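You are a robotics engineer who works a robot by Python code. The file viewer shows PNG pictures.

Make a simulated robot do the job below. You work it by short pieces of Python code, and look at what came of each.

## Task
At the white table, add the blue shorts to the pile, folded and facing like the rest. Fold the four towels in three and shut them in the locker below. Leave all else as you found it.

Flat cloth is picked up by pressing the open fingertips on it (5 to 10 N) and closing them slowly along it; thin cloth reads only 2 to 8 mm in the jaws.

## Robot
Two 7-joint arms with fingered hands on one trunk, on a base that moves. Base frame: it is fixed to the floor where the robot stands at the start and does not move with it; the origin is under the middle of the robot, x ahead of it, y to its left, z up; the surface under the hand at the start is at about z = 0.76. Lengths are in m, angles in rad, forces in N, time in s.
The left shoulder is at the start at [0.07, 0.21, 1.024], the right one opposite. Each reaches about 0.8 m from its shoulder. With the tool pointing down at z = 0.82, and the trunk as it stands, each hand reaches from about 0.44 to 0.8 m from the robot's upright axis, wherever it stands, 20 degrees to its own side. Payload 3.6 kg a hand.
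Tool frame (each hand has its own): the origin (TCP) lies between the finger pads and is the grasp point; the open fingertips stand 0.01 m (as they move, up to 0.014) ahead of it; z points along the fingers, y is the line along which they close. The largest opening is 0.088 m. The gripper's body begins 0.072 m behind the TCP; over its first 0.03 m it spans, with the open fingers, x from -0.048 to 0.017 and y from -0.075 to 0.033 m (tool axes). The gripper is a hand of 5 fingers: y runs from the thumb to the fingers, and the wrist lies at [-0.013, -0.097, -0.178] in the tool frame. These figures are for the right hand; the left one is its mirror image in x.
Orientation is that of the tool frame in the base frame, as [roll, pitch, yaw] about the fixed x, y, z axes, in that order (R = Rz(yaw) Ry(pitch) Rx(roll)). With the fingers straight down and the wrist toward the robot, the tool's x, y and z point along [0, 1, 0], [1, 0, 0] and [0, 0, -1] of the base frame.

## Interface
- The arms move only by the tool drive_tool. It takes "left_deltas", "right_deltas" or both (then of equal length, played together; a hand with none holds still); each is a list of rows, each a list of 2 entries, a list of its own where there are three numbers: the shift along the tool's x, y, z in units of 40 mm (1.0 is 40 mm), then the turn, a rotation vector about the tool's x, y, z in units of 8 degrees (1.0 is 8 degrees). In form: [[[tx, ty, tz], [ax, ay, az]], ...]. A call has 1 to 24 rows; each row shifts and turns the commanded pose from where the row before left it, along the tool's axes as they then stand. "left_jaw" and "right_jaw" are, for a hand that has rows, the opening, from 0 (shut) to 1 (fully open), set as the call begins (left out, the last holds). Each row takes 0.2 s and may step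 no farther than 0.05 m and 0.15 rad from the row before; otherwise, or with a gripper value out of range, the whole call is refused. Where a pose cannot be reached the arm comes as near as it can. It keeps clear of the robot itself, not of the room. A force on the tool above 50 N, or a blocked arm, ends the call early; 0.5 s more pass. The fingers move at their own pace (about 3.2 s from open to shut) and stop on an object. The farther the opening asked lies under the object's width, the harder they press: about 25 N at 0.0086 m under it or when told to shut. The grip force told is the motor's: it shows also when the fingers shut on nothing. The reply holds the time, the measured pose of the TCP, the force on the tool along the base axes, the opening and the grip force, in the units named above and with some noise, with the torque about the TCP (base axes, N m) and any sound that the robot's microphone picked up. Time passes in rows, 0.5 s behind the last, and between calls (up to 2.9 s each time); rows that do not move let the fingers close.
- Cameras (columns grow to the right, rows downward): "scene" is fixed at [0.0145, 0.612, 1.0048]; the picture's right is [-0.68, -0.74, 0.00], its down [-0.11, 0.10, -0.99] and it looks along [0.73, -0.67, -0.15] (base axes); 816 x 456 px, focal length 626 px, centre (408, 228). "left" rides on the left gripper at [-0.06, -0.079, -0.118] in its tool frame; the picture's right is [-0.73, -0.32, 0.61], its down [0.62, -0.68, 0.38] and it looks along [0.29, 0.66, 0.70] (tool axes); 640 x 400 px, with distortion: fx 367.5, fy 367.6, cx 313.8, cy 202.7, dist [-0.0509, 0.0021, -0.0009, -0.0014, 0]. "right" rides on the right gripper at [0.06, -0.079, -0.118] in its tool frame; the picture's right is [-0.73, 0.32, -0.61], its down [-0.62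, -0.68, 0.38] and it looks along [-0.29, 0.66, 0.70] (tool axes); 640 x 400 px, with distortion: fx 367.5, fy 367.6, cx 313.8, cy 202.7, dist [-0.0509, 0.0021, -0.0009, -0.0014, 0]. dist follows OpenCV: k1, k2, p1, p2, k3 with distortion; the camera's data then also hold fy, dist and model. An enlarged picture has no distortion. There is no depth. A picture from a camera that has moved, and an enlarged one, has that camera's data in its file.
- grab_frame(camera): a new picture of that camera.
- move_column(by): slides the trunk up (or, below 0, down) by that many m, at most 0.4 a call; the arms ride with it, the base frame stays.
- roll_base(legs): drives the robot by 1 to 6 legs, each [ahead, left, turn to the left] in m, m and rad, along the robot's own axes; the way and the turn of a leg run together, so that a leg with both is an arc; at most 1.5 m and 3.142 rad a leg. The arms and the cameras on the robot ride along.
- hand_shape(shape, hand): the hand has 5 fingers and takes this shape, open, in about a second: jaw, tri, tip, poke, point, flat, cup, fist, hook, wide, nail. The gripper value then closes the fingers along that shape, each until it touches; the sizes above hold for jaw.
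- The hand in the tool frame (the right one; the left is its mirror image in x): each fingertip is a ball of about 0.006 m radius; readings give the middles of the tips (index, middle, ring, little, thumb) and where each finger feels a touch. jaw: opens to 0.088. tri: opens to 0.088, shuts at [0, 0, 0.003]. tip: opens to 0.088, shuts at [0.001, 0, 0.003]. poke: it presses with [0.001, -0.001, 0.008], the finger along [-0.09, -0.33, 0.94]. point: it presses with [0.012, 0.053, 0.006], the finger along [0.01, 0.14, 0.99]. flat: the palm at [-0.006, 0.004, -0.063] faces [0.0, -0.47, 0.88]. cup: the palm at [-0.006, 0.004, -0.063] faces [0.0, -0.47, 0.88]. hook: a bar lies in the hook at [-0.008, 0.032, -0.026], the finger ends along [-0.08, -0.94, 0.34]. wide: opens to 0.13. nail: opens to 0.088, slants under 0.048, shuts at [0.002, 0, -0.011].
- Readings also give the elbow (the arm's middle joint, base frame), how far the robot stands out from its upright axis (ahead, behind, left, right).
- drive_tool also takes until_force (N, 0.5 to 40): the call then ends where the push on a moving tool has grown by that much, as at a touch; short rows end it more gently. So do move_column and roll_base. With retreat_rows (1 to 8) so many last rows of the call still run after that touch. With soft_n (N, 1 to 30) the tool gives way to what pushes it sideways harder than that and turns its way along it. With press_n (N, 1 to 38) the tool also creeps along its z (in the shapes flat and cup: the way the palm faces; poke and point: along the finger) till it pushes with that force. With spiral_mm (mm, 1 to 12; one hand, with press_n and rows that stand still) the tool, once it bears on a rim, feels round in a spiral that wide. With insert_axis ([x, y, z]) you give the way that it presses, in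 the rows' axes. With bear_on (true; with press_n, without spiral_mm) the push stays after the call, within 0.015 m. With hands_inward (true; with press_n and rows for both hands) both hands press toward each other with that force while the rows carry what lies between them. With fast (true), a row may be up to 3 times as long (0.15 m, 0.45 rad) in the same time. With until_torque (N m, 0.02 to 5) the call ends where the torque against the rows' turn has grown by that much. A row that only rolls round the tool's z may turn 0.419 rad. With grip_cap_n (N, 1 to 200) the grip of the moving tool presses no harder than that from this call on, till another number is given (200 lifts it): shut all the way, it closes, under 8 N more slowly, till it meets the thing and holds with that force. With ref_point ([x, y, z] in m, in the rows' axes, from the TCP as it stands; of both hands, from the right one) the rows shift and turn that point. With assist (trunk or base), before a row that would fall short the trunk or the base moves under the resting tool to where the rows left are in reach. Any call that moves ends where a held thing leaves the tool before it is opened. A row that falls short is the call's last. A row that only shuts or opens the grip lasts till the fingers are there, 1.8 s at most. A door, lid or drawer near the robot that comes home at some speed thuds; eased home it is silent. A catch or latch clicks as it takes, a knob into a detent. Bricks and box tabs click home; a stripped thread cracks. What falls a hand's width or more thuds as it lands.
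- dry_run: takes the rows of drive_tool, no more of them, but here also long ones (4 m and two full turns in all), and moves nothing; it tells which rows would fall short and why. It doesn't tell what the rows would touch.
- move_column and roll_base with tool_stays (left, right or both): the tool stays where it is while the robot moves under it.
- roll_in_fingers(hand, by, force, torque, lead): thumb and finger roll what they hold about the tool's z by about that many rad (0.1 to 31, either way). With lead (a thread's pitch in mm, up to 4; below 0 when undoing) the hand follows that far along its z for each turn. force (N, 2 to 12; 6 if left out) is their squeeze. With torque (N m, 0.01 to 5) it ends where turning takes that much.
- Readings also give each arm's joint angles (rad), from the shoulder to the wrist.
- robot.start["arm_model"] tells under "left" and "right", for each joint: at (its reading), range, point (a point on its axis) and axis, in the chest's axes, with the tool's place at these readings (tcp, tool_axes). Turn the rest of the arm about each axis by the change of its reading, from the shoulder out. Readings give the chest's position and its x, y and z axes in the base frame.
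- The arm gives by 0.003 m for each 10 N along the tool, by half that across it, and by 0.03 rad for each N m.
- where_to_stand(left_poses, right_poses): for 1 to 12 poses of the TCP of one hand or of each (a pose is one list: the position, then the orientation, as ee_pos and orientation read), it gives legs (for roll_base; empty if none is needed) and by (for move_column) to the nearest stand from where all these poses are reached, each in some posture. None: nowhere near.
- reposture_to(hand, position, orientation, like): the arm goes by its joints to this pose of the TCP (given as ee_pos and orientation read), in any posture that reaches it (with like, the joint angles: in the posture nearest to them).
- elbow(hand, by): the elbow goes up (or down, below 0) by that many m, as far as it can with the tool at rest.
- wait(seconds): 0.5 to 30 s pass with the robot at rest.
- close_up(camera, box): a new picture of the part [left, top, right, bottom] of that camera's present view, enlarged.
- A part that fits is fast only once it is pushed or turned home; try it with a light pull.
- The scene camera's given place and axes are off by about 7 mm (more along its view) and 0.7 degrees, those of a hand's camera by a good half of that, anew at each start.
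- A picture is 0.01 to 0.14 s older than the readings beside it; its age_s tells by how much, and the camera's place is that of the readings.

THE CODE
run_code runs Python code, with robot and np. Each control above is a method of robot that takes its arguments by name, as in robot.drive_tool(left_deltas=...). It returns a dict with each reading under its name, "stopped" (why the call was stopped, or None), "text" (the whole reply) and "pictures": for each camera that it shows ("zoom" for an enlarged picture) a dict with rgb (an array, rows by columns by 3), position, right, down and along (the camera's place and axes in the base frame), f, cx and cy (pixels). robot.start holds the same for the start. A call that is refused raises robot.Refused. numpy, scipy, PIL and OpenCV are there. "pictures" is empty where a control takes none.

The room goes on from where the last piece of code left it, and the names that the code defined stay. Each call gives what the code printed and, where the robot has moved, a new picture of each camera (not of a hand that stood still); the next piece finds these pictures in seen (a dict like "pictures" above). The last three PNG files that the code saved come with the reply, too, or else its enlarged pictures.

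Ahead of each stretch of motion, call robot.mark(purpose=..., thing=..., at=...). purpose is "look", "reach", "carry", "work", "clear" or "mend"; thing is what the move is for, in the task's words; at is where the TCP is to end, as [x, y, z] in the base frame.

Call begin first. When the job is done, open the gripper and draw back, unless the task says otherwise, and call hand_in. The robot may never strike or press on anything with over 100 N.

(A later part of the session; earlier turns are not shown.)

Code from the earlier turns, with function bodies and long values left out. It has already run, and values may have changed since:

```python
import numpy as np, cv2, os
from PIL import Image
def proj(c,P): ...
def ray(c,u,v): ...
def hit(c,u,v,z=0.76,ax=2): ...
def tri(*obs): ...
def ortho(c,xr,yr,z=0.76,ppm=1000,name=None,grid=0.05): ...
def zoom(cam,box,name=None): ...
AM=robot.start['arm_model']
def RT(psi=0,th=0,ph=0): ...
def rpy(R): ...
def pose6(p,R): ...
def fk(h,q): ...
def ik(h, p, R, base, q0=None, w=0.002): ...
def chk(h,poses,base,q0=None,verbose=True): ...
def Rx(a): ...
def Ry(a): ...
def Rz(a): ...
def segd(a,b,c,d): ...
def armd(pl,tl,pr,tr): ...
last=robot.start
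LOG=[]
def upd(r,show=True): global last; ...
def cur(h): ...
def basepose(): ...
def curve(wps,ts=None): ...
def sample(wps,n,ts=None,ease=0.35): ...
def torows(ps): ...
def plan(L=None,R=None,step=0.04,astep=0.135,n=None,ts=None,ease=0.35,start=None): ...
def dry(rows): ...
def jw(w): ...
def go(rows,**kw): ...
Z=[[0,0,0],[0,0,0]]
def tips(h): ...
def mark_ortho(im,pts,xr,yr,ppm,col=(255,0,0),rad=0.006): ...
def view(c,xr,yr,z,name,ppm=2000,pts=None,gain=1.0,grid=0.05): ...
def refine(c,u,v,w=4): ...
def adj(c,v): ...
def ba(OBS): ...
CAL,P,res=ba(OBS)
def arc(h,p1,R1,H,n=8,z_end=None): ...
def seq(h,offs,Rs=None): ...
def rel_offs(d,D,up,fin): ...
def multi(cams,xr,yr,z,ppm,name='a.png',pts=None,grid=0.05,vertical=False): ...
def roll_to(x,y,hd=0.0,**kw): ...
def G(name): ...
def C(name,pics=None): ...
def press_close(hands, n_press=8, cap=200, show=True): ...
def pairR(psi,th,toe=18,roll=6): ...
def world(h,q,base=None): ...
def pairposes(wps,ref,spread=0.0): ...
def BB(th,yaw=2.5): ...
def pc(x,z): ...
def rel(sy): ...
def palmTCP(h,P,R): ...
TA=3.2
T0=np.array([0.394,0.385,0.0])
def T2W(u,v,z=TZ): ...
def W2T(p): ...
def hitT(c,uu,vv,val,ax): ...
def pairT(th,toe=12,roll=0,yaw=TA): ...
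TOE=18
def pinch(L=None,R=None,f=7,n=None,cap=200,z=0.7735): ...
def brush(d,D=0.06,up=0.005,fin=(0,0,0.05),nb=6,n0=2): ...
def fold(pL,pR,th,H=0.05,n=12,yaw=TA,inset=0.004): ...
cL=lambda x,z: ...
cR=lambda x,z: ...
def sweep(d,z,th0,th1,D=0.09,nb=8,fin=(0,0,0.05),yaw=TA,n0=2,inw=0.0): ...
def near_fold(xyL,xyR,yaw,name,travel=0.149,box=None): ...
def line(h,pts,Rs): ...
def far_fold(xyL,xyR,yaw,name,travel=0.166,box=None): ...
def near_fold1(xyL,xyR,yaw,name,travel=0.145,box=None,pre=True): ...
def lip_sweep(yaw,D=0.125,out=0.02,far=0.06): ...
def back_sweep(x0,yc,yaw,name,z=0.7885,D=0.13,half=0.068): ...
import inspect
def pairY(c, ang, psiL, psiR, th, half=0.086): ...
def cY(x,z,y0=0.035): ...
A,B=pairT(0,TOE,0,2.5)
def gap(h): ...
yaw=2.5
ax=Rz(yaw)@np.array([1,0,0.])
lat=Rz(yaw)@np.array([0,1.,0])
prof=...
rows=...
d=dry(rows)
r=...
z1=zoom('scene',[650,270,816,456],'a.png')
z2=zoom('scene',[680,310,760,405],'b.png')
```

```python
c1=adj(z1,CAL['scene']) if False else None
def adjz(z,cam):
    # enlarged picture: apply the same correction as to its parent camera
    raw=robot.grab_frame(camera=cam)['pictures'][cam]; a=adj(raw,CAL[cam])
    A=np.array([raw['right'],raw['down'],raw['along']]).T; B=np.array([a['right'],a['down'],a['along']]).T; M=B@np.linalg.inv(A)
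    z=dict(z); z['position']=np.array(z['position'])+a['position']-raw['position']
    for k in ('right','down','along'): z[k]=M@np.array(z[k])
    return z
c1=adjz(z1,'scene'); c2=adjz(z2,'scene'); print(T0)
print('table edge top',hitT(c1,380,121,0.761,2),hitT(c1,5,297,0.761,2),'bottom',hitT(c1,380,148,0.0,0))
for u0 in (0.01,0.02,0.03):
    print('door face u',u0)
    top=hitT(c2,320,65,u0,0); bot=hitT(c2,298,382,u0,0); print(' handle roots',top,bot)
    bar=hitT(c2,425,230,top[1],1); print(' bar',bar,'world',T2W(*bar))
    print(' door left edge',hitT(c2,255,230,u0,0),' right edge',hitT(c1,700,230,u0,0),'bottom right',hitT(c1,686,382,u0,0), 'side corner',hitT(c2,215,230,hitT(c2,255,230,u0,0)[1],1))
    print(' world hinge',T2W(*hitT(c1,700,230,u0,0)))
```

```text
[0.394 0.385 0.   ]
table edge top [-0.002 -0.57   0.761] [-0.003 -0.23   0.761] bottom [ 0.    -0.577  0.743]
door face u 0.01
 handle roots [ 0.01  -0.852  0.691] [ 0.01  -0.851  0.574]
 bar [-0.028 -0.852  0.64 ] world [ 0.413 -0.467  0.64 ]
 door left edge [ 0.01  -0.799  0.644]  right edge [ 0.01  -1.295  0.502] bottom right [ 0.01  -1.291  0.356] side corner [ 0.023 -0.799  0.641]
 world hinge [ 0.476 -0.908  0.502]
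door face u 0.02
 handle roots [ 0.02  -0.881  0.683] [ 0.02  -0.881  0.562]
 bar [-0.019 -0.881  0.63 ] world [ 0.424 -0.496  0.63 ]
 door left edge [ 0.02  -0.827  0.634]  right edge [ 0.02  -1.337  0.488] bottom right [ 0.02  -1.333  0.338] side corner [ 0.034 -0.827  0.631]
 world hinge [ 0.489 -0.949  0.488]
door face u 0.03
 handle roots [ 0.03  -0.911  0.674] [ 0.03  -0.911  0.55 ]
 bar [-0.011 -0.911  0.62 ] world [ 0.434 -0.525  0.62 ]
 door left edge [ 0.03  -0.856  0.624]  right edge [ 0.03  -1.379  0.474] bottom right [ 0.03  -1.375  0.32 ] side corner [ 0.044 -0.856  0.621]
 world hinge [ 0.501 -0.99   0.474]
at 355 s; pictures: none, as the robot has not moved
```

```python
RH0=np.array([[0,0,1],[0,-1,0],[1,0,0.]])
def RH(al,be,ro=0): return Rz(al)@Ry(be)@RH0@Rz(ro)
HG=np.array([0.485,-0.93,0]); HB=np.array([0.42,-0.485,0.632])
def barpos(phi): return HG+Rz(phi)@(HB-HG)
def segdist(p,a,b):
    t=np.clip((p-a)@(b-a)/((b-a)@(b-a)),0,1); return np.linalg.norm(p-a-t*(b-a))
def doordist(p,phi,W=0.52):
    e=Rz(TA+phi)@np.array([0,1,0.]); d=segdist(p[:2],HG[:2],(HG+e*W)[:2]); dz=max(0,p[2]-0.73,0.35-p[2]); return np.hypot(d,dz)
qr=np.array(last['right_joint angles']); print(qr)
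def doorpath(base,be,a0,a1,q0,pm=100,verbose=True):
    q=q0; worst=0; out=[]
    for phi in np.linspace(0,pm,6):
        R=RH(a0+(a1-a0)*phi/pm,be); p=barpos(phi)+R[:,2]*0.012
        q,ep,er,pts=ik('right',p,R,base,q)
        cl=min(doordist(pts[3]+(pts[5]-pts[3])*s,phi) for s in np.linspace(0,1,6))
        if verbose: print('  phi %3d err %.3f %.1f'%(phi,ep,er),'q',q.round(2),'elb',pts[3].round(2),'wr',pts[5].round(2),'door %.2f'%cl)
        out.append(q)
    return out
for base in [(-0.15,-0.55,0.0,0.95),(-0.15,-0.62,0.0,0.92),(-0.10,-0.48,-0.35,0.95),(-0.15,-0.52,-0.2,0.95)]:
  for be in (25,):
    print(base,be,'column-hinge',np.hypot(base[0]-HG[0],base[1]-HG[1]).round(2)); doorpath(base,be,15,75,qr)
```

```text
[ 1.417  0.599 -2.019  1.684  0.71  -0.757  1.293]
(-0.15, -0.55, 0.0, 0.95) 25 column-hinge 0.74
  phi   0 err 0.000 0.0 q [ 0.44 -0.27 -0.87  1.16 -1.03 -1.37  2.71] elb [ 0.06 -0.66  0.7 ] wr [ 0.24 -0.43  0.69] door 0.21
  phi  20 err 0.000 0.0 q [ 0.02  0.09 -1.01  1.9  -1.08 -1.37  2.51] elb [-0.06 -0.76  0.64] wr [ 0.09 -0.52  0.69] door 0.20
  phi  40 err 0.000 0.0 q [-0.27  0.65 -1.1   2.35 -1.15 -1.27  2.67] elb [-0.14 -0.93  0.7 ] wr [-0.03 -0.65  0.69] door 0.19
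  phi  60 err 0.021 6.3 q [-1.11  0.96 -0.34  2.47 -1.35 -0.78  2.96] elb [-0.24 -1.01  0.84] wr [-0.09 -0.79  0.7 ] door 0.15
  phi  80 err 0.080 31.6 q [-1.11  1.55 -0.62  2.47 -1.31 -1.37  2.96] elb [-0.09 -1.07  0.92] wr [-0.12 -0.86  0.72] door 0.09
  phi 100 err 0.000 0.1 q [ 1.87  2.14 -2.53  1.33 -0.14  1.18  2.22] elb [-0.22 -1.03  0.88] wr [-0.08 -1.2   0.69] door 0.14
(-0.15, -0.62, 0.0, 0.92) 25 column-hinge 0.71
  phi   0 err 0.009 5.3 q [ 0.54 -0.36 -0.95  1.05 -0.96 -1.37  2.75] elb [ 0.08 -0.7   0.69] wr [ 0.24 -0.46  0.69] door 0.22
  phi  20 err 0.000 0.0 q [ 0.01 -0.16 -1.01  1.77 -1.2  -1.37  2.42] elb [-0.06 -0.76  0.62] wr [ 0.09 -0.52  0.69] door 0.20
  phi  40 err 0.000 0.0 q [-0.27  0.37 -1.15  2.31 -1.21 -1.31  2.43] elb [-0.15 -0.92  0.63] wr [-0.03 -0.65  0.69] door 0.19
  phi  60 err 0.013 2.5 q [-1.04  0.78 -0.51  2.47 -1.57 -0.71  2.96] elb [-0.27 -1.04  0.78] wr [-0.11 -0.82  0.67] door 0.18
  phi  80 err 0.059 24.4 q [-1.11  1.41 -0.62  2.47 -1.5  -1.26  2.96] elb [-0.13 -1.13  0.87] wr [-0.13 -0.9   0.68] door 0.11
  phi 100 err 0.000 0.0 q [-0.12  1.85 -1.47  1.73  0.96  1.3   1.39] elb [-0.07 -1.13  0.98] wr [-0.08 -1.2   0.69] door 0.15
(-0.1, -0.48, -0.35, 0.95) 25 column-hinge 0.74
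  phi   0 err 0.000 0.0 q [ 0.45 -0.24 -1.23  1.28 -0.85 -1.37  2.7 ] elb [ 0.05 -0.65  0.69] wr [ 0.24 -0.43  0.69] door 0.21
  phi  20 err 0.000 0.0 q [ 0.19  0.24 -1.34  1.99 -0.91 -1.37  2.55] elb [-0.06 -0.77  0.65] wr [ 0.09 -0.52  0.69] door 0.20
  phi  40 err 0.000 0.0 q [ 0.09  0.87 -1.44  2.39 -1.03 -1.15  2.76] elb [-0.16 -0.91  0.73] wr [-0.03 -0.65  0.69] door 0.19
  phi  60 err 0.000 0.0 q [-1.11  0.57  0.22  2.34 -1.18  0.27  2.85] elb [-0.37 -0.79  0.81] wr [-0.11 -0.82  0.69] door 0.18
  phi  80 err 0.000 0.0 q [-0.95  0.72  0.58  1.86 -0.82  0.91  2.71] elb [-0.34 -0.85  0.8 ] wr [-0.12 -1.01  0.69] door 0.17
  phi 100 err 0.001 0.3 q [-0.13  1.28 -0.38  0.95 -0.24  1.37  2.32] elb [-0.2  -0.98  0.85] wr [-0.08 -1.2   0.69] door 0.12
(-0.15, -0.52, -0.2, 0.95) 25 column-hinge 0.76
  phi   0 err 0.000 0.0 q [ 0.59 -0.3  -1.16  1.04 -0.8  -1.37  2.81] elb [ 0.06 -0.66  0.72] wr [ 0.24 -0.43  0.69] door 0.21
  phi  20 err 0.000 0.0 q [ 0.18  0.13 -1.2   1.86 -0.93 -1.37  2.54] elb [-0.06 -0.77  0.65] wr [ 0.09 -0.52  0.69] door 0.20
  phi  40 err 0.000 0.0 q [ 0.    0.72 -1.29  2.33 -0.99 -1.23  2.67] elb [-0.15 -0.92  0.7 ] wr [-0.03 -0.65  0.69] door 0.19
  phi  60 err 0.000 0.0 q [-1.11  0.62  0.06  2.39 -1.07 -0.04  2.71] elb [-0.37 -0.88  0.81] wr [-0.11 -0.82  0.69] door 0.18
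  phi  80 err 0.000 0.0 q [-1.1   0.67  0.58  1.99 -0.72  0.71  2.63] elb [-0.36 -0.9   0.82] wr [-0.12 -1.01  0.69] door 0.17
  phi 100 err 0.000 0.0 q [-0.62  1.02  0.42  1.2  -0.61  1.29  2.54] elb [-0.24 -0.99  0.81] wr [-0.08 -1.2   0.69] door 0.14
at 355 s; pictures: none, as the robot has not moved
```

```python
import itertools,time
rg=np.array(AM['right']['range'])
def doorscore(base,be,a0,a1,q0,pm=100):
    q=q0; m=9; cl=9; qs=[]; e=0
    for phi in np.linspace(0,pm,6):
        R=RH(a0+(a1-a0)*phi/pm,be); p=barpos(phi)+R[:,2]*0.012
        q,ep,er,pts=ik('right',p,R,base,q,w=0.004)
        e=max(e,ep+er*0.003)
        if e>0.004: return None
        m=min(m,np.min(np.minimum(q-rg[:,0],rg[:,1]-q))); qs.append(q)
        cl=min(cl,min(doordist(pts[3]+(pts[5]-pts[3])*s,phi) for s in np.linspace(0,1,6)))
    qs=np.array(qs); return m,cl,np.abs(np.diff(qs,axis=0)).max(),np.abs(qs[0]-q0).max()
t0=time.time(); res=[]; rng=np.random.default_rng(0)
while time.time()-t0<50:
    base=(rng.uniform(-0.25,-0.02),rng.uniform(-0.75,-0.4),rng.uniform(-0.6,0.1),rng.uniform(0.92,1.15))
    if np.hypot(base[0]-HG[0],base[1]-HG[1])<0.66: continue
    be=rng.uniform(15,45); a0=rng.uniform(20,40); a1=rng.uniform(55,80)
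    s=doorscore(base,be,a0,a1,qr)
    if s: res.append((s,base,be,a0,a1))
res.sort(key=lambda r:-(r[0][0]-0.3*r[0][2]))
print(len(res))
for r_ in res[:14]: print(np.round(r_[0],2),np.round(r_[1],2),np.round(r_[2:],0))
```

```text
96
[0.04 0.12 0.96 1.67] [-0.17 -0.47 -0.2   1.03] [21. 39. 59.]
[0.04 0.12 1.07 1.67] [-0.15 -0.43 -0.22  0.95] [18. 30. 58.]
[0.04 0.13 1.08 1.77] [-0.19 -0.49 -0.23  1.03] [22. 35. 58.]
[0.04 0.11 1.1  1.67] [-0.17 -0.51  0.09  1.08] [42. 20. 70.]
[0.04 0.11 1.1  1.64] [-0.21 -0.45 -0.2   1.03] [42. 22. 72.]
[0.04 0.15 1.11 1.67] [-0.19 -0.54 -0.24  0.95] [25. 31. 68.]
[0.04 0.11 1.11 1.6 ] [-0.15 -0.46 -0.35  1.07] [42. 32. 64.]
[0.04 0.11 1.11 1.27] [-0.11 -0.48 -0.26  1.01] [42. 21. 79.]
[0.04 0.12 1.12 1.19] [-0.09 -0.48 -0.54  0.94] [41. 27. 69.]
[0.04 0.13 1.13 1.67] [-0.16 -0.48 -0.11  0.98] [16. 26. 58.]
[0.04 0.12 1.13 1.4 ] [-0.2  -0.42 -0.53  0.92] [25. 40. 62.]
[0.04 0.12 1.14 1.67] [-0.09 -0.53 -0.24  1.06] [25. 40. 74.]
[0.04 0.13 1.15 1.67] [-0.21 -0.5   0.07  1.  ] [17. 26. 58.]
[0.04 0.11 1.16 1.31] [-0.2  -0.41 -0.4   0.97] [40. 36. 65.]
at 355 s; pictures: none, as the robot has not moved
```

```python
LH0=np.array([[0,0,1],[0,1,0],[-1,0,0.]])
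def LH(al,be): return Rz(al)@Ry(be)@LH0
def edgepos(phi,r,z,off=0.0):
    e=Rz(TA+phi)@np.array([0,1,0.]); n=Rz(TA+phi)@np.array([-1,0,0.]); p=HG+e*r+n*off; p[2]=z; return p
ql=np.array(last['left_joint angles']); qr=np.array(last['right_joint angles'])
for base in [(-0.20,-0.66,0.0,1.05),(-0.18,-0.66,0.056,1.08),(-0.16,-0.62,0.056,1.08)]:
    print(base,np.hypot(base[0]-HG[0],base[1]-HG[1]).round(2))
    P=[]
    R=LH(-35,38); P.append((barpos(0)-R[:,2]*0.10,R))
    for phi,al in ((0,-35),(12,-28),(24,-20)):
        R=LH(al,38); P.append((barpos(phi)+R[:,2]*0.012,R))
    chk('left',P,base,ql)
    chk('right',[(edgepos(phi,0.36,0.70),RT(ps,5)) for phi,ps in ((24,20),(50,30),(75,45),(102,62))],base,qr)
```

```text
(-0.2, -0.66, 0.0, 1.05) 0.74
left [ 0.355 -0.44   0.694] err 0.000 0.0 q [ 0.84  0.94 -1.53  1.86 -0.2  -1.06  2.87] elb [ 0.02 -0.22  0.92] wr [ 0.18 -0.43  0.79]
left [ 0.428 -0.49   0.625] err 0.000 0.0 q [ 0.84  0.58 -1.53  1.34 -0.24 -0.9   2.92] elb [ 0.07 -0.31  0.87] wr [ 0.25 -0.49  0.72]
left [ 0.337 -0.513  0.625] err 0.000 0.0 q [ 0.68  0.63 -1.51  1.66 -0.33 -1.28  2.96] elb [ 0.04 -0.29  0.85] wr [ 0.16 -0.53  0.72]
left [ 0.254 -0.553  0.625] err 0.000 0.0 q [ 0.06  0.36 -0.92  1.81 -0.78 -1.37  2.61] elb [-0.1  -0.36  0.76] wr [ 0.08 -0.59  0.72]
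right [ 0.32 -0.61  0.7 ] err 0.000 0.0 q [ 1.38  0.26 -1.92  1.65  0.54 -0.99  1.5 ] elb [ 0.16 -0.92  0.98] wr [ 0.22 -0.66  0.87]
right [ 0.197 -0.714  0.7  ] err 0.000 0.0 q [ 1.36  0.7  -2.05  2.24  0.24 -1.03  1.52] elb [ 0.11 -1.05  0.98] wr [ 0.11 -0.78  0.87]
right [ 0.133 -0.856  0.7  ] err 0.000 0.0 q [ 1.53  1.35 -2.34  2.38  0.25 -0.46  0.94] elb [-0.05 -1.17  1.03] wr [ 0.06 -0.94  0.87]
right [ 0.138 -1.024  0.7  ] err 0.000 0.1 q [ 1.96  1.73 -2.53  1.93  2.13 -0.69 -1.35] elb [-0.15 -1.18  1.02] wr [ 0.1  -1.13  0.87]
(-0.18, -0.66, 0.056, 1.08) 0.72
left [ 0.355 -0.44   0.694] err 0.000 0.0 q [ 0.77  0.86 -1.52  1.8  -0.29 -1.04  2.89] elb [ 0.02 -0.23  0.92] wr [ 0.18 -0.43  0.79]
left [ 0.428 -0.49   0.625] err 0.000 0.0 q [ 0.78  0.49 -1.52  1.25 -0.34 -0.86  2.95] elb [ 0.07 -0.32  0.88] wr [ 0.25 -0.49  0.72]
left [ 0.337 -0.513  0.625] err 0.000 0.0 q [ 0.6   0.55 -1.48  1.57 -0.43 -1.23  2.96] elb [ 0.03 -0.3   0.85] wr [ 0.16 -0.53  0.72]
left [ 0.254 -0.553  0.625] err 0.000 0.0 q [ 0.12  0.37 -1.08  1.71 -0.79 -1.37  2.74] elb [-0.08 -0.36  0.79] wr [ 0.08 -0.59  0.72]
right [ 0.32 -0.61  0.7 ] err 0.000 0.0 q [ 1.3   0.33 -1.94  1.71  0.42 -1.04  1.59] elb [ 0.19 -0.92  0.99] wr [ 0.22 -0.66  0.87]
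right [ 0.197 -0.714  0.7  ] err 0.000 0.0 q [ 1.26  0.75 -2.1   2.26  0.08 -1.08  1.59] elb [ 0.13 -1.04  0.99] wr [ 0.11 -0.78  0.87]
right [ 0.133 -0.856  0.7  ] err 0.000 0.0 q [ 1.32  1.42 -2.29  2.37 -0.06 -0.46  1.14] elb [-0.02 -1.16  1.04] wr [ 0.06 -0.94  0.87]
right [ 0.138 -1.024  0.7  ] err 0.000 0.0 q [ 1.17  1.72 -1.98  1.92 -0.67  0.5   1.44] elb [-0.1  -1.18  1.08] wr [ 0.1  -1.13  0.87]
(-0.16, -0.62, 0.056, 1.08) 0.72
left [ 0.355 -0.44   0.694] err 0.000 0.0 q [ 0.77  0.79 -1.57  1.86 -0.3  -1.17  2.89] elb [ 0.05 -0.2   0.91] wr [ 0.18 -0.43  0.79]
left [ 0.428 -0.49   0.625] err 0.000 0.0 q [ 0.77  0.44 -1.57  1.31 -0.34 -0.98  2.96] elb [ 0.09 -0.29  0.87] wr [ 0.25 -0.49  0.72]
left [ 0.337 -0.513  0.625] err 0.000 0.0 q [ 0.59  0.47 -1.52  1.59 -0.45 -1.33  2.96] elb [ 0.05 -0.29  0.84] wr [ 0.16 -0.53  0.72]
left [ 0.254 -0.553  0.625] err 0.000 0.0 q [ 0.03  0.24 -1.04  1.68 -0.91 -1.37  2.69] elb [-0.08 -0.36  0.78] wr [ 0.08 -0.59  0.72]
right [ 0.32 -0.61  0.7 ] err 0.000 0.0 q [ 1.29  0.47 -1.95  1.86  0.35 -1.06  1.6 ] elb [ 0.2  -0.93  0.99] wr [ 0.22 -0.66  0.87]
right [ 0.197 -0.714  0.7  ] err 0.000 0.0 q [ 1.23  0.91 -2.13  2.35 -0.01 -1.03  1.56] elb [ 0.12 -1.04  1.  ] wr [ 0.11 -0.78  0.87]
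right [ 0.133 -0.856  0.7  ] err 0.000 0.0 q [ 1.14  1.6  -2.14  2.36 -0.01 -0.31  0.98] elb [-0.06 -1.13  1.06] wr [ 0.06 -0.94  0.87]
right [ 0.138 -1.024  0.7  ] err 0.000 0.0 q [ 1.    1.77 -1.86  1.84 -0.48  0.59  1.2 ] elb [-0.1  -1.13  1.09] wr [ 0.1  -1.13  0.87]
at 355 s; pictures: none, as the robot has not moved
```

```python
def proj_simple(c,p):
    d=np.array(p)-c['position']; z=d@c['along']
    if z<=0.05: return None
    return c['cx']+c['f']*(d@c['right'])/z, c['cy']+c['f']*(d@c['down'])/z
pts=[(-0.4,-0.9,0),(-0.4,-0.5,0),(-0.1,-0.9,0),(-0.1,-0.5,0),(0.1,-1.1,0),(0.1,-0.8,0)]
found=[]
for i,r in enumerate([robot.start]+LOG):
    for k,c in (r.get('pictures') or {}).items():
        if k=='scene': continue
        v=[]
        for j,p in enumerate(pts):
            uv=proj_simple(c,p)
            if uv and 0<uv[0]<640 and 0<uv[1]<400: v.append(j)
        if v: found.append((i,k,v,r.get('time_s')))
print(found); print(sum(len(r.get('pictures') or {}) for r in LOG))
```

```text
[]
0
at 355 s; pictures: none, as the robot has not moved
```

```python
S1=(-0.19,-0.66,0.056,1.08)
def rel(p,R,S):
    b=basepose(); bb=last['robot x, y, heading']; M=Rz(np.degrees(bb[2]-S[2]))
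    return M@(np.array(p)-[S[0],S[1],S[3]])+[bb[0],bb[1],b[3]], M@R
PL=rel([0.335,-0.43,0.745],LH(-35,48),S1); PR=rel([0.32,-0.78,0.83],RT(18,10),S1)
pl,Rl=cur('left'); pr,Rr=cur('right')
rows,ps=plan(L=[(pl+[-0.003,0.01,0.025],Rl),PL],R=[(pr+[-0.003,-0.005,0.025],Rr),PR],ts=[0,0.15,1],step=0.03,astep=0.14,ease=0.3)
d=dry(rows); print(PL[0],PR[0])
if 'every row is in reach' in d['text']:
    robot.mark(purpose='reach',thing='locker door handle',at=[0.335,-0.43,0.745])
    r=go(rows,left_jaw=jw(0.045),right_jaw=jw(0.012))
    print(tips('left').round(3))
    if not r['stopped'] and tips('left')[:,2].min()>0.825:
        r=roll_to(*S1[:3])
        cs=G('scene'); clA=G('left'); crA=G('right')
```

```text
dry 14 every row is in reach
left fingertips at the last pose, as now bent (base frame): [[0.639, 0.245, 0.868], [0.631, 0.25, 0.857], [0.62, 0.259, 0.851], [0.607, 0.269, 0.851], [0.615, 0.219, 0.865]]
right fingertips at the last pose, as now bent (base frame): [[0.626, -0.105, 0.951], [0.63, -0.118, 0.951], [0.634, -0.131, 0.954], [0.638, -0.143, 0.964], [0.595, -0.12, 0.946]]
[0.624 0.234 0.865] [ 0.611 -0.116  0.95 ]
t 359.4 stop=None base=[0.1004, 0.0018, 0.061] chest=[0.1053, 0.001, 1.1997]
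  left [0.6241, 0.2341, 0.8664] F [1.7, -0.7, 1.2] w 0.043 g 0.1 q [0.99, 0.955, -1.599, 2.021, 0.04, -1.208, 2.653]
  right [0.6105, -0.115, 0.9508] F [-0.3, -0.2, 0.1] w 0.0139 g 0.1 q [1.621, 0.969, -1.953, 2.206, 0.536, -0.96, 1.396]
   left joints allow a turn about the tool's z of: [1.571, -0.698] | right joints allow a turn about the tool's z of: [1.92, -0.698] | stands out: [0.57, 0.27, 0.51, 0.52]
[[0.644 0.254 0.868]
 [0.637 0.259 0.858]
 [0.626 0.266 0.851]
 [0.613 0.278 0.85 ]
 [0.609 0.209 0.864]]
t 363.9 stop=None base=[-0.1881, -0.6628, 0.055] chest=[-0.1865, -0.6633, 1.1997]
  left [0.3337, -0.4337, 0.8663] F [1.8, -0.7, 1.9] w 0.0433 g 0.0 q [0.99, 0.955, -1.599, 2.021, 0.04, -1.208, 2.653]
  right [0.3184, -0.7829, 0.951] F [-0.2, 0.3, 0.7] w 0.0139 g 0.0 q [1.621, 0.97, -1.953, 2.206, 0.538, -0.958, 1.395]
   stands out: [0.57, 0.27, 0.51, 0.52]
at 364 s; pictures: scene, right, left
```

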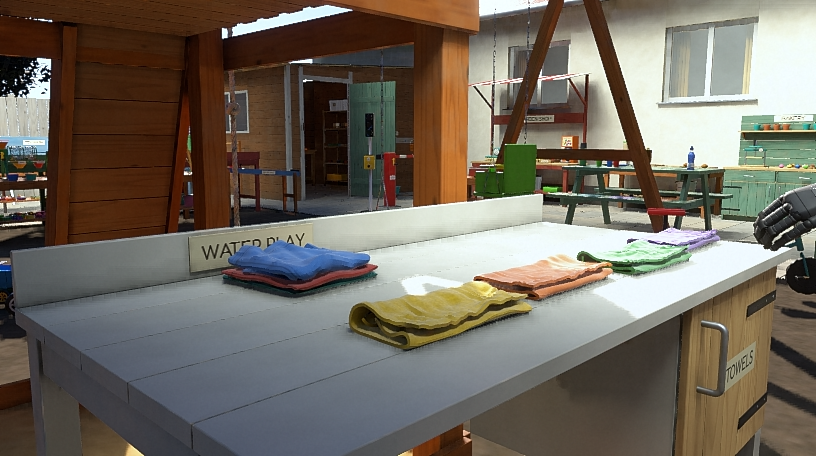

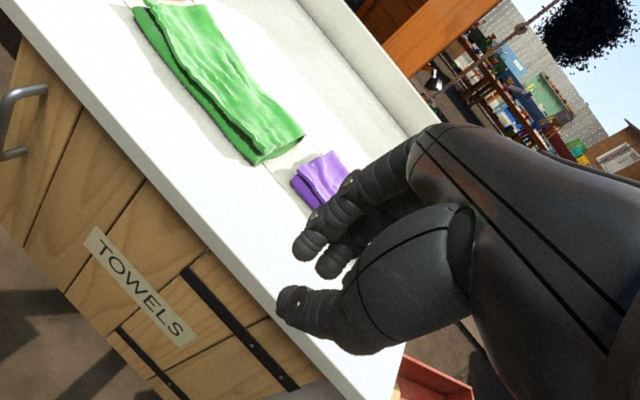

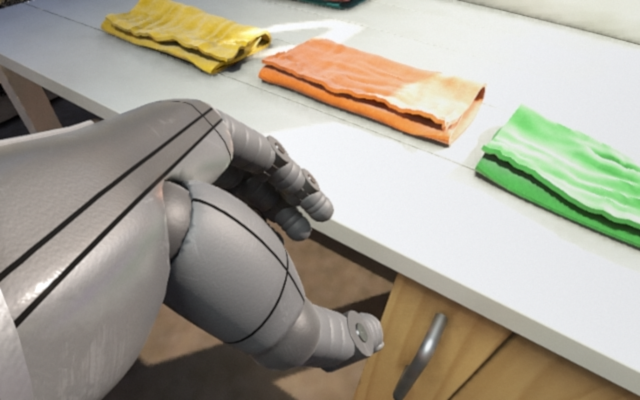

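```python
zl=adjz(zoom('left',[340,270,540,400],'a.png'),'left'); zr=adjz(zoom('right',[0,50,160,200],'b.png'),'right'); zh=adjz(zoom('right',[140,240,400,400],'c.png'),'right')
print(zl['rgb'].shape,zr['rgb'].shape,zh['rgb'].shape)
```

```text
(397, 640, 3) (397, 640, 3) (397, 640, 3)
at 364 s; pictures: a.png, b.png, c.png
```

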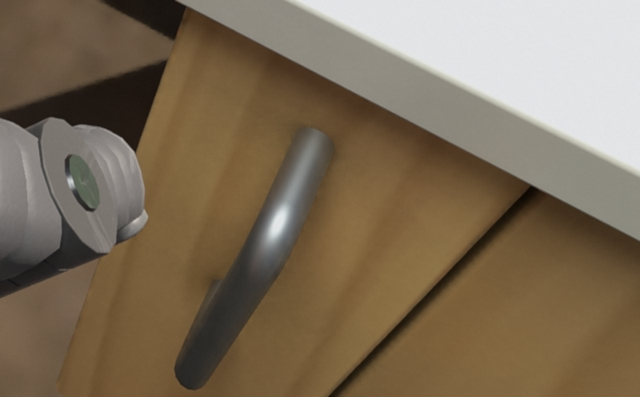

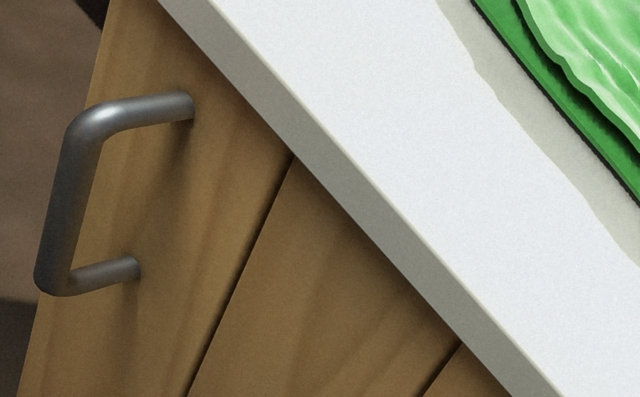

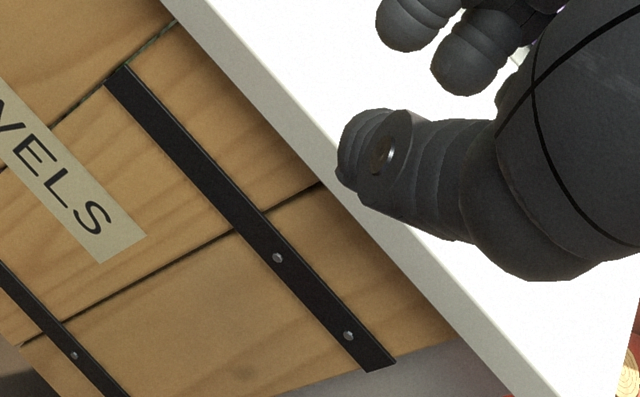

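```python
top,e1=tri((zl,315,138),(zr,188,106),(c2,320,65)); print('top root',top,np.round(e1,4),W2T(top))
top2,e1=tri((zl,315,138),(zr,188,106)); print('top root hands',top2,np.round(e1,4),W2T(top2))
bot,e2=tri((zr,136,268),(c2,298,382)); print('bot root',bot,np.round(e2,4),W2T(bot))
bt,e3=tri((zl,273,232),(zr,88,130),(c2,424,95)); print('top bend',bt,np.round(e3,4),W2T(bt))
bb,e4=tri((zl,192,370),(zr,54,277),(c2,403,395)); print('bottom bend',bb,np.round(e4,4),W2T(bb))
u0=W2T(top2)[0]
for nm,c,u,v in (('left edge',zl,140,140),('left edge',zr,100,40),('hinge edge',zh,420,350),('hinge edge',zh,300,388),('strap end',zh,382,368),('bottom',zh,30,360),('bottomL',crA,40,268)):
    q=hitT(c,u,v,u0,0); print(nm,q,T2W(*q))
print('table edge',hitT(zl,400,85,0.761,2),hitT(zr,400,205,0.761,2),hitT(zh,450,275,0.761,2))
```

```text
top root [ 0.459 -0.483  0.687] [0.002 0.002 0.001] [ 0.017 -0.871  0.687]
top root hands [ 0.458 -0.484  0.689] [0.002 0.002] [ 0.015 -0.871  0.689]
bot root [ 0.458 -0.483  0.565] [0.001 0.001] [ 0.016 -0.87   0.565]
top bend [ 0.423 -0.485  0.683] [0.005 0.005 0.   ] [-0.019 -0.87   0.683]
bottom bend [ 0.422 -0.484  0.573] [0.003 0.002 0.001] [-0.02  -0.87   0.573]
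left edge [ 0.015 -0.823  0.638] [ 0.455 -0.436  0.638]
left edge [ 0.015 -0.82   0.671] [ 0.455 -0.432  0.671]
hinge edge [ 0.015 -1.332  0.686] [ 0.484 -0.944  0.686]
hinge edge [ 0.015 -1.332  0.581] [ 0.484 -0.944  0.581]
strap end [ 0.015 -1.335  0.652] [ 0.484 -0.948  0.652]
bottom [ 0.015 -1.243  0.344] [ 0.479 -0.855  0.344]
bottomL [ 0.015 -0.964  0.342] [ 0.463 -0.576  0.342]
table edge [-0.005 -0.879  0.761] [ 0.002 -0.981  0.761] [-0.002 -1.288  0.761]
at 364 s; pictures: none, as the robot has not moved
```

```python
HB=T2W(-0.024,-0.8705,0.632); HG=T2W(0.019,-1.333,0.0); print(HB,HG)
r=upd(robot.move_column(by=-0.12))
RLh=LH(-35,48); TG=HB+RLh[:,2]*0.015
rows,ps=plan(L=[(TG-RLh[:,2]*0.055,RLh)],step=0.02,ease=0.3)
d=dry(rows)
if not r['stopped'] and 'every row is in reach' in d['text']:
    robot.mark(purpose='reach',thing='locker door handle',at=list(map(float,TG)))
    r=go(rows,left_jaw=jw(0.036))
    cl=G('left'); zs=adjz(zoom('scene',[660,270,816,410],'a.png'),'scene')
    im=cl['rgb'].copy(); import cv2
    for z_ in np.linspace(0.575,0.68,8):
        uv=proj_simple(cl,[HB[0],HB[1],z_]); cv2.circle(im,(int(uv[0]),int(uv[1])),2,(255,0,0),-1)
    Image.fromarray(im).save('b.png')
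```

```text
[ 0.419 -0.485  0.632] [ 0.487 -0.945  0.   ]
t 365.9 stop=None base=[-0.1881, -0.6628, 0.055] chest=[-0.1872, -0.6635, 1.0803]
  left [0.3331, -0.4338, 0.7475] F [1.7, 0.0, 1.1] w 0.0433 g 0.0 q [0.986, 0.955, -1.593, 2.023, 0.04, -1.21, 2.651]
  right [0.3175, -0.7832, 0.832] F [0.1, -0.1, 0.3] w 0.0139 g 0.0 q [1.621, 0.972, -1.951, 2.208, 0.538, -0.96, 1.395]
   stands out: [0.57, 0.27, 0.51, 0.52]
dry 7 every row is in reach
left fingertips at the last pose, as now bent (base frame): [[0.418, -0.45, 0.662], [0.41, -0.445, 0.652], [0.399, -0.437, 0.645], [0.387, -0.426, 0.644], [0.382, -0.495, 0.658]]
t 368.2 stop=None base=[-0.1881, -0.6629, 0.055] chest=[-0.1869, -0.6638, 1.08]
  left [0.3967, -0.4697, 0.6607] F [2.2, -0.2, 1.5] w 0.0361 g 0.1 q [0.874, 0.646, -1.546, 1.538, -0.052, -1.033, 2.67]
  right [0.3177, -0.7835, 0.8313] F [0.0, -0.5, 0.4] w 0.0139 g 0.1 q [1.62, 0.972, -1.951, 2.208, 0.538, -0.958, 1.395]
   left joints allow a turn about the tool's z of: [1.222, -1.396] | stands out: [0.63, 0.27, 0.44, 0.52]
at 368 s; pictures: scene, right, left, a.png, b.png
```

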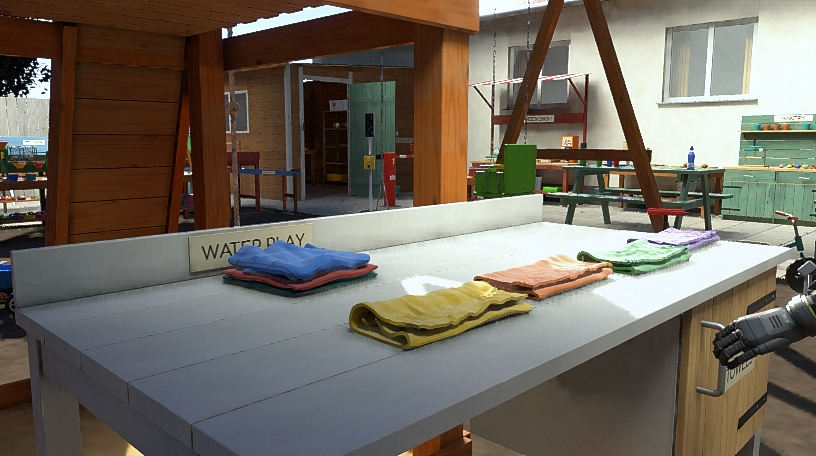

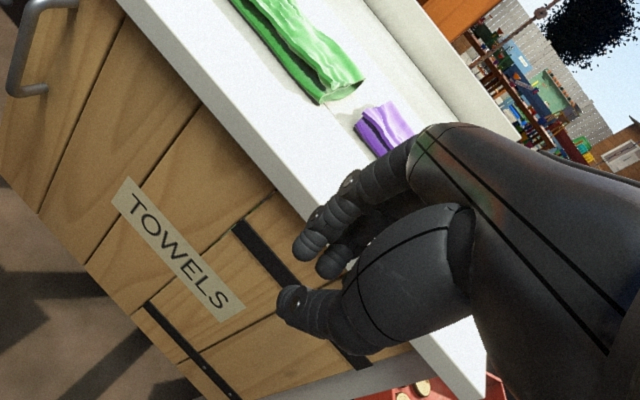

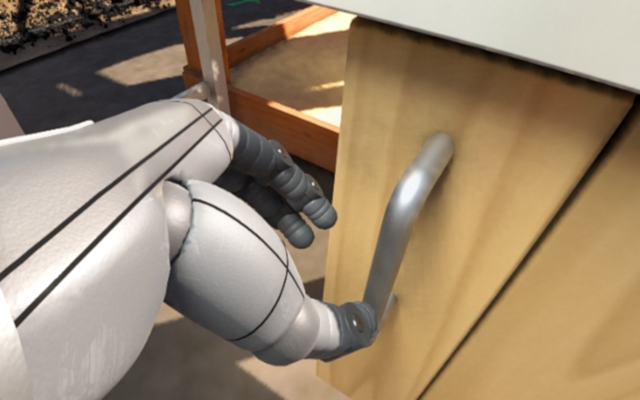

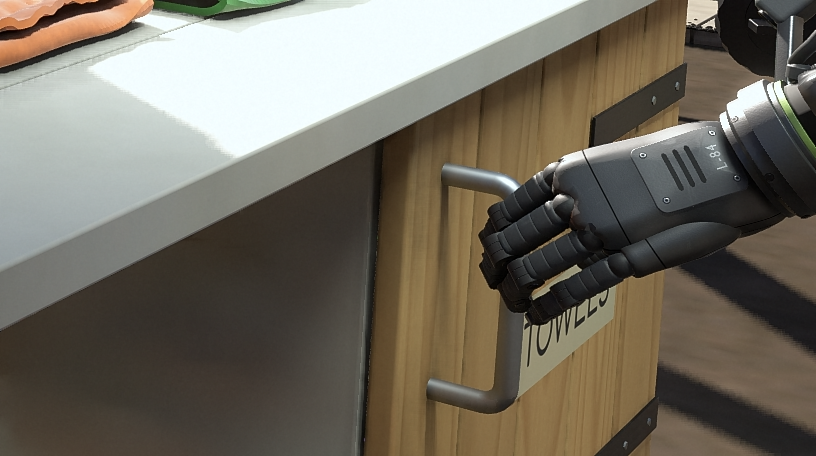

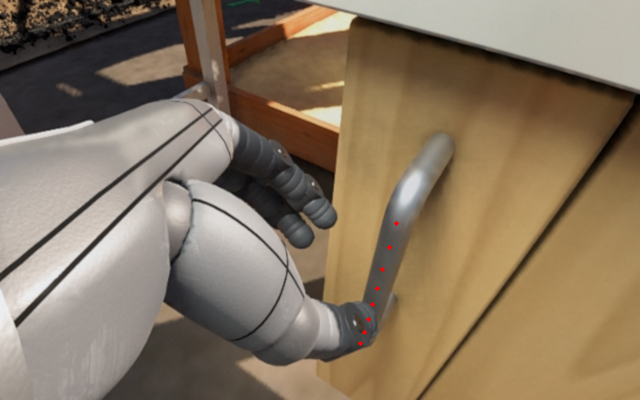

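```python
rows,ps=plan(L=[(TG,RLh)],n=4,ease=0.4)
r=go(rows)
if not r['stopped'] and np.linalg.norm(r['left_force'])<8:
    r=go({'left_deltas':[Z]*5},left_jaw=0,grip_cap_n=200)
    zoom('left',[200,130,520,400],'a.png')
    print(r['left_fingertips'])
    if not r['stopped'] and r['left_grasp_force']>15:
        def hp(phi,al): R=LH(al,48); return (HG+Rz(phi)@(HB-HG)+R[:,2]*0.015,R)
        rows,ps=plan(L=[hp(2,-34),hp(4,-33)],n=6,ease=0)
        robot.mark(purpose='work',thing='locker door',at=list(map(float,hp(24,-20)[0])))
        r=go(rows,until_force=38)
        zoom('scene',[660,270,816,410],'b.png')
```

```text
t 369.5 stop=None base=[-0.1881, -0.6628, 0.055] chest=[-0.1867, -0.664, 1.0796]
  left [0.4274, -0.4912, 0.621] F [1.7, -0.7, 1.5] w 0.0363 g 0.1 q [0.817, 0.466, -1.482, 1.241, -0.106, -0.911, 2.655]
  right [0.3176, -0.7836, 0.8312] F [-0.2, -0.7, 0.8] w 0.0139 g 0.0 q [1.621, 0.972, -1.951, 2.208, 0.539, -0.96, 1.393]
   left joints allow a turn about the tool's z of: [1.047, -2.094] | stands out: [0.66, 0.27, 0.39, 0.52]
t 372.4 stop=None base=[-0.1881, -0.6629, 0.055] chest=[-0.1861, -0.6646, 1.0796]
  left [0.4285, -0.4935, 0.6205] F [5.0, -4.4, 1.5] w 0.0 g 25.0 q [0.817, 0.459, -1.484, 1.236, -0.108, -0.915, 2.653]
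  right [0.3179, -0.7842, 0.831] F [0.3, -1.0, 0.4] w 0.0139 g 0.1 q [1.621, 0.972, -1.951, 2.21, 0.538, -0.96, 1.395]
   left_mean force: [3.07, -1.28, 1.45] | left_touch: [[-0.0048, 0.0058, -0.0208], [0.0083, 0.0027, 0.0012], [0.0213, 0.0063, 0.0009], -, [0.0008, -0.0041, -0.0169]] | right_mean force: [-0.02, -0.57, 0.44] | left joints allow a turn about the tool's z of: [1.047, -2.094] | stands out: [0.64, 0.27, 0.39, 0.52]
[[-0.0052, -0.0006, 0.0029], [0.0085, 0.0044, 0.003], [0.0225, 0.009, 0.0002], [0.0356, -0.0005, -0.01], [0.0017, -0.0011, 0.0003]]
t 374.2 stop=None base=[-0.1881, -0.6629, 0.055] chest=[-0.186, -0.6649, 1.0796]
  left [0.3954, -0.4986, 0.6205] F [5.1, -7.6, 1.2] w 0.0 g 25.1 q [0.759, 0.51, -1.468, 1.384, -0.154, -1.031, 2.684]
  right [0.3179, -0.7843, 0.8309] F [0.1, -0.5, 0.7] w 0.0139 g 0.1 q [1.621, 0.972, -1.951, 2.21, 0.538, -0.96, 1.395]
   left_touch: [[-0.0053, 0.0052, -0.022], [0.0089, 0.0015, 0.0005], [0.0212, 0.0054, 0.0006], -, [0.001, -0.0056, -0.017]] | left joints allow a turn about the tool's z of: [1.396, -1.571] | stands out: [0.61, 0.27, 0.4, 0.52]
at 374 s; pictures: scene, left, a.png, b.png
```

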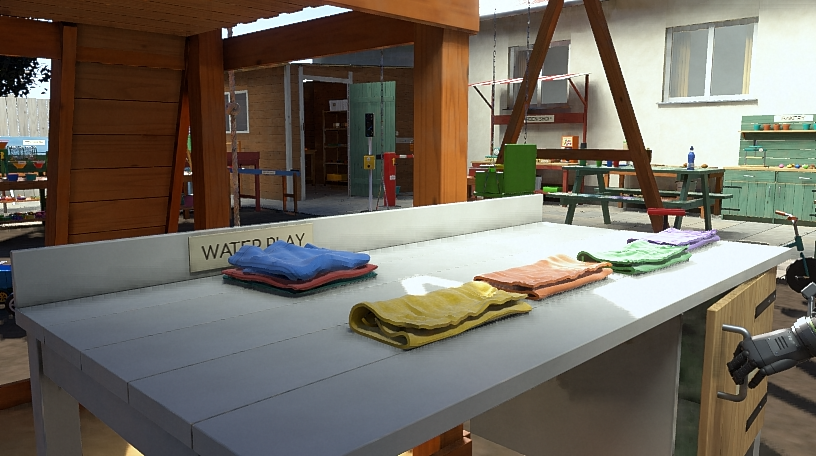

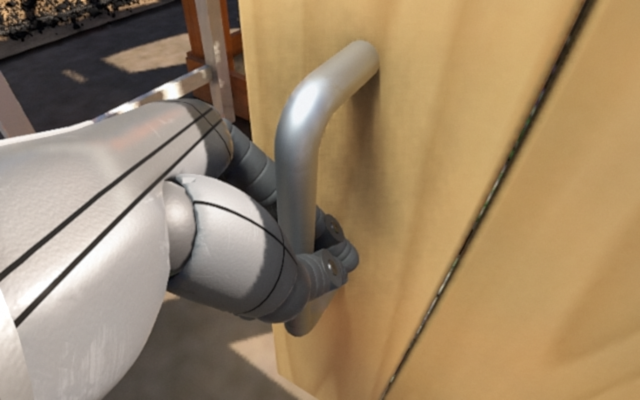

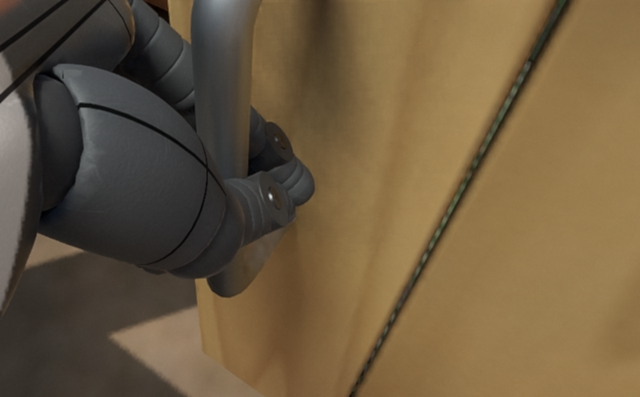

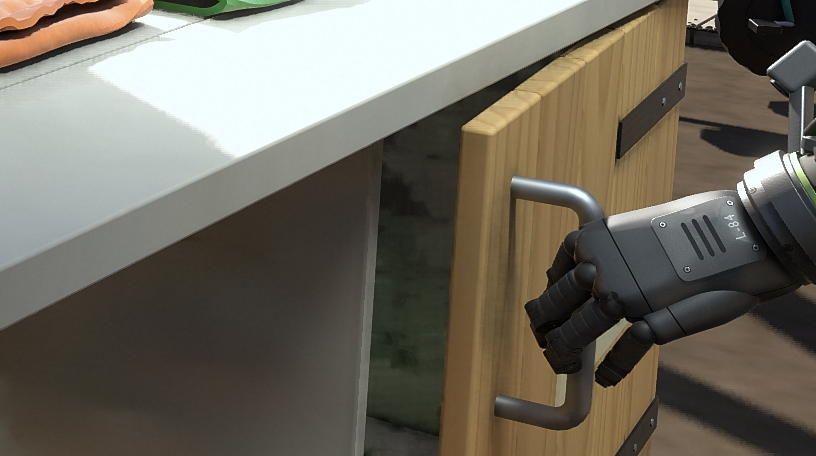

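```python
HB2=HB+np.array([0,-0.002,0])
def hp(phi,al): R=LH(al,48); return (HG+Rz(phi)@(HB2-HG)+R[:,2]*0.015,R)
rows,ps=plan(L=[hp(9,-30),hp(14,-27),hp(19,-23.5),hp(24,-20)],step=0.02,ease=0.4)
d=dry(rows)
if 'every row is in reach' in d['text']:
    r=go(rows,left_jaw=0,grip_cap_n=9)
    print(r['left_elbow'])
    cr=G('right'); cl=G('left')
```

```text
dry 10 every row is in reach
left fingertips at the last pose, as now bent (base frame): [[0.253, -0.558, 0.623], [0.244, -0.551, 0.615], [0.234, -0.542, 0.606], [0.216, -0.545, 0.605], [0.247, -0.558, 0.621]]
t 376.7 stop=None base=[-0.1881, -0.6628, 0.055] chest=[-0.1873, -0.6647, 1.0795]
  left [0.2481, -0.556, 0.6221] F [4.3, -2.5, 0.9] w 0.0 g 8.9 q [0.077, 0.293, -0.941, 1.74, -0.7, -1.407, 2.471]
  right [0.3181, -0.7841, 0.831] F [0.2, -0.4, 0.5] w 0.0139 g 0.2 q [1.621, 0.97, -1.951, 2.204, 0.541, -0.956, 1.393]
   left_touch: [-, [0.0119, 0.0019, -0.0001], [0.0228, 0.004, 0.0007], -, [0.0011, -0.0066, -0.0163]] | left joints allow a turn about the tool's z of: [3.665, -0.524] | stands out: [0.54, 0.27, 0.34, 0.52]
[-0.096, -0.382, 0.781]
at 377 s; pictures: scene, left
```

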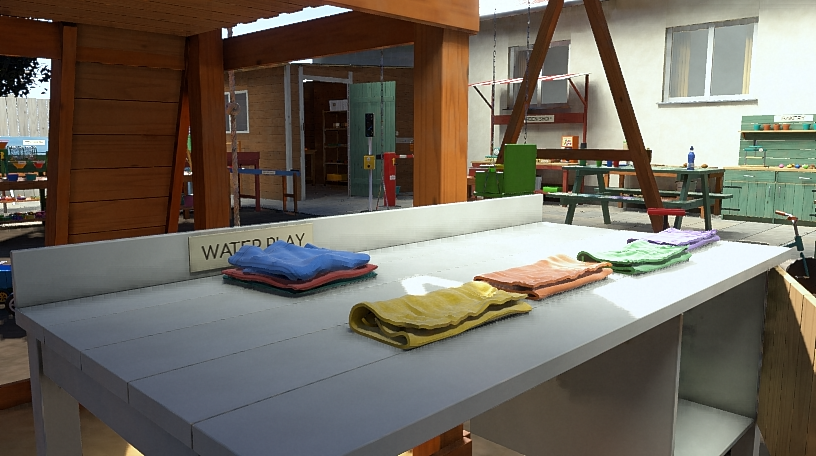

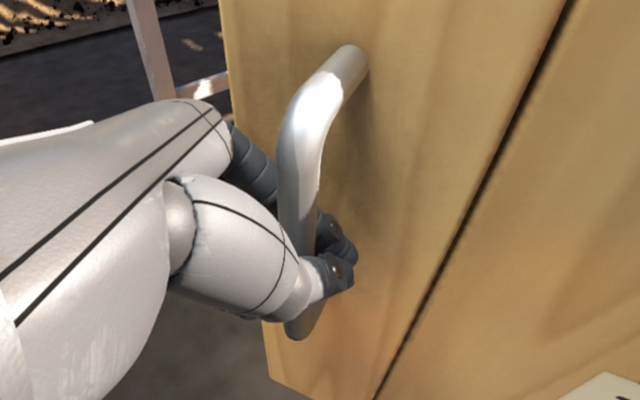

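```python
robot.mark(purpose='clear',thing='locker door handle',at=[0.25,-0.36,0.80])
r=go({'left_deltas':[Z]*6},left_jaw=jw(0.04),grip_cap_n=200)
zs=adjz(zoom('scene',[660,270,816,456],'a.png'),'scene'); cr=G('right')
Image.fromarray(cr['rgb']).save('b.png')
```

```text
t 379.3 stop=None base=[-0.1881, -0.6629, 0.055] chest=[-0.1878, -0.6645, 1.0795]
  left [0.2473, -0.5558, 0.6226] F [0.9, -1.8, 1.2] w 0.0403 g 0.1 q [0.075, 0.295, -0.941, 1.745, -0.698, -1.407, 2.473]
  right [0.3181, -0.7839, 0.8311] F [0.5, -0.3, 0.3] w 0.0139 g 0.1 q [1.621, 0.97, -1.951, 2.203, 0.541, -0.956, 1.391]
   left_mean force: [1.75, -1.62, 0.88] | left_touch: [[-0.0092, 0.032, 0.0058], -, -, -, -] | right_mean force: [0.41, -0.35, 0.24] | left joints allow a turn about the tool's z of: [3.665, -0.524] | stands out: [0.54, 0.27, 0.35, 0.52]
at 379 s; pictures: scene, left, a.png, b.png
```

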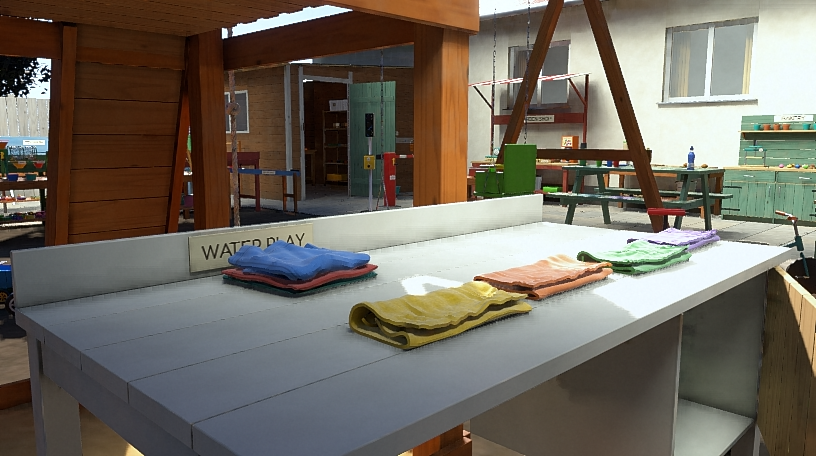

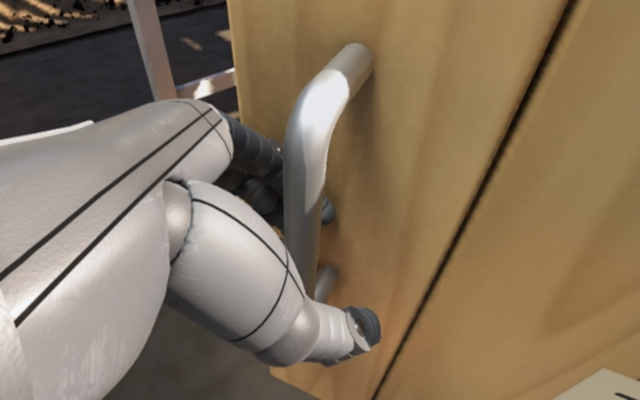

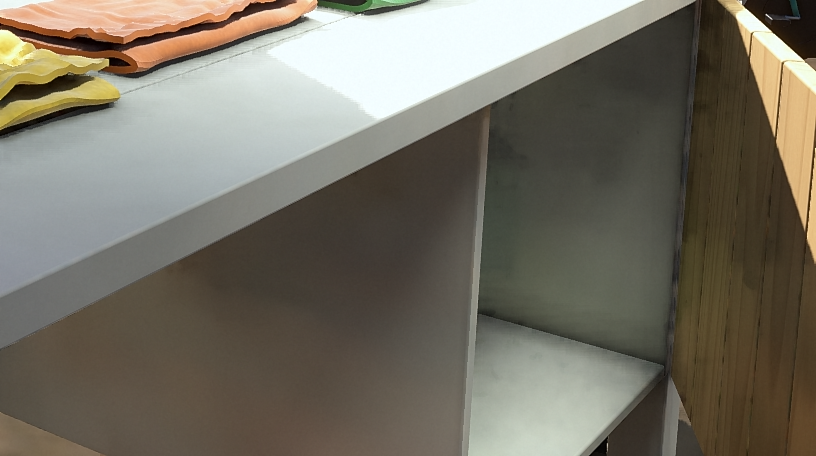

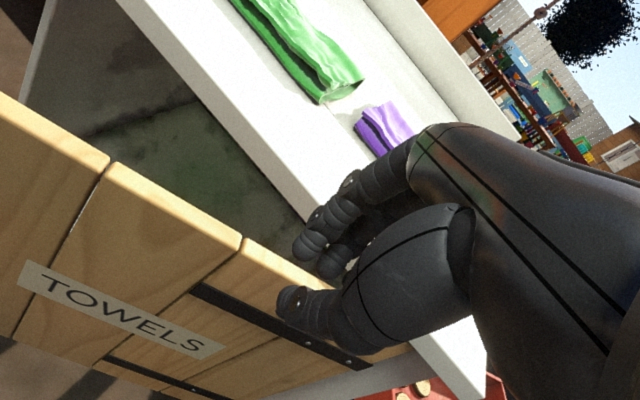

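```python
print('floor corner',hitT(zs,664,365,-1.318,1),hitT(zs,664,365,0.03,0),'floor/wall back',hitT(zs,478,313,-1.318,1))
print('door top',hit(cr,108,163,0.738),hit(cr,243,240,0.738), 'door pts',edgepos(24,0.31,0.738,0.004),edgepos(24,0.205,0.738,0.004))
pl,Rl=cur('left'); pr,Rr=cur('right')
A,B=pairT(0,TOE,0,TA)
Lw=[(pl-Rl[:,2]*0.045,Rl),(pl-Rl[:,2]*0.08+[0.0,0.05,0.01],LH(-28,52)),([0.24,-0.39,0.77],LH(-55,66)),([0.30,-0.37,0.84],A)]
E=lambda phi,r,z,off=0: edgepos(phi,r,z,off)
Rw=[(pr,Rr),(pr+[0.005,0.02,0],Rr),(E(24,0.31,0.80,-0.05),RT(18,8)),(E(24,0.35,0.705,-0.055),RT(18,6))]
rows,ps=plan(L=Lw,R=Rw,ts=[0,0.17,0.36,0.7,1],step=0.035,astep=0.14,ease=0.2)
d=dry(rows)
if 'every row is in reach' in d['text']:
    robot.mark(purpose='reach',thing='locker door',at=list(map(float,Rw[-1][0])))
    r=go(rows,left_jaw=jw(0.04),right_jaw=jw(0.012))
    print(r['left_elbow'],r['right_elbow'])
```

```text
floor corner [ 0.036 -1.318  0.355] [ 0.03  -1.294  0.365] floor/wall back [ 0.211 -1.318  0.354]
door top [ 0.342 -0.671  0.738] [ 0.388 -0.758  0.738] door pts [ 0.342 -0.671  0.738] [ 0.39  -0.764  0.738]
dry 24 every row is in reach
left fingertips at the last pose, as now bent (base frame): [[0.324, -0.381, 0.835], [0.328, -0.367, 0.836], [0.331, -0.354, 0.839], [0.337, -0.342, 0.849], [0.274, -0.363, 0.836]]
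right fingertips at the last pose, as now bent (base frame): [[0.387, -0.599, 0.703], [0.391, -0.612, 0.703], [0.395, -0.625, 0.706], [0.401, -0.637, 0.716], [0.364, -0.611, 0.702]]
t 385.4 stop=None base=[-0.1881, -0.6628, 0.055] chest=[-0.1868, -0.6623, 1.0788]
  left [0.3001, -0.3695, 0.8389] F [0.1, 0.0, 0.2] w 0.0401 g 0.0 q [0.578, 1.054, -0.56, 2.037, 0.97, -1.229, 0.4]
  right [0.3764, -0.6068, 0.7049] F [0.0, 0.4, 0.0] w 0.0139 g 0.1 q [1.337, 0.265, -1.925, 1.487, 0.513, -0.913, 1.513]
   left joints allow a turn about the tool's z of: [1.92, -0.524] | right joints allow a turn about the tool's z of: [1.571, -0.873] | stands out: [0.61, 0.27, 0.55, 0.34]
[-0.036, -0.1851, 0.954] [0.187, -0.907, 0.999]
at 385 s; pictures: scene, right, left
```

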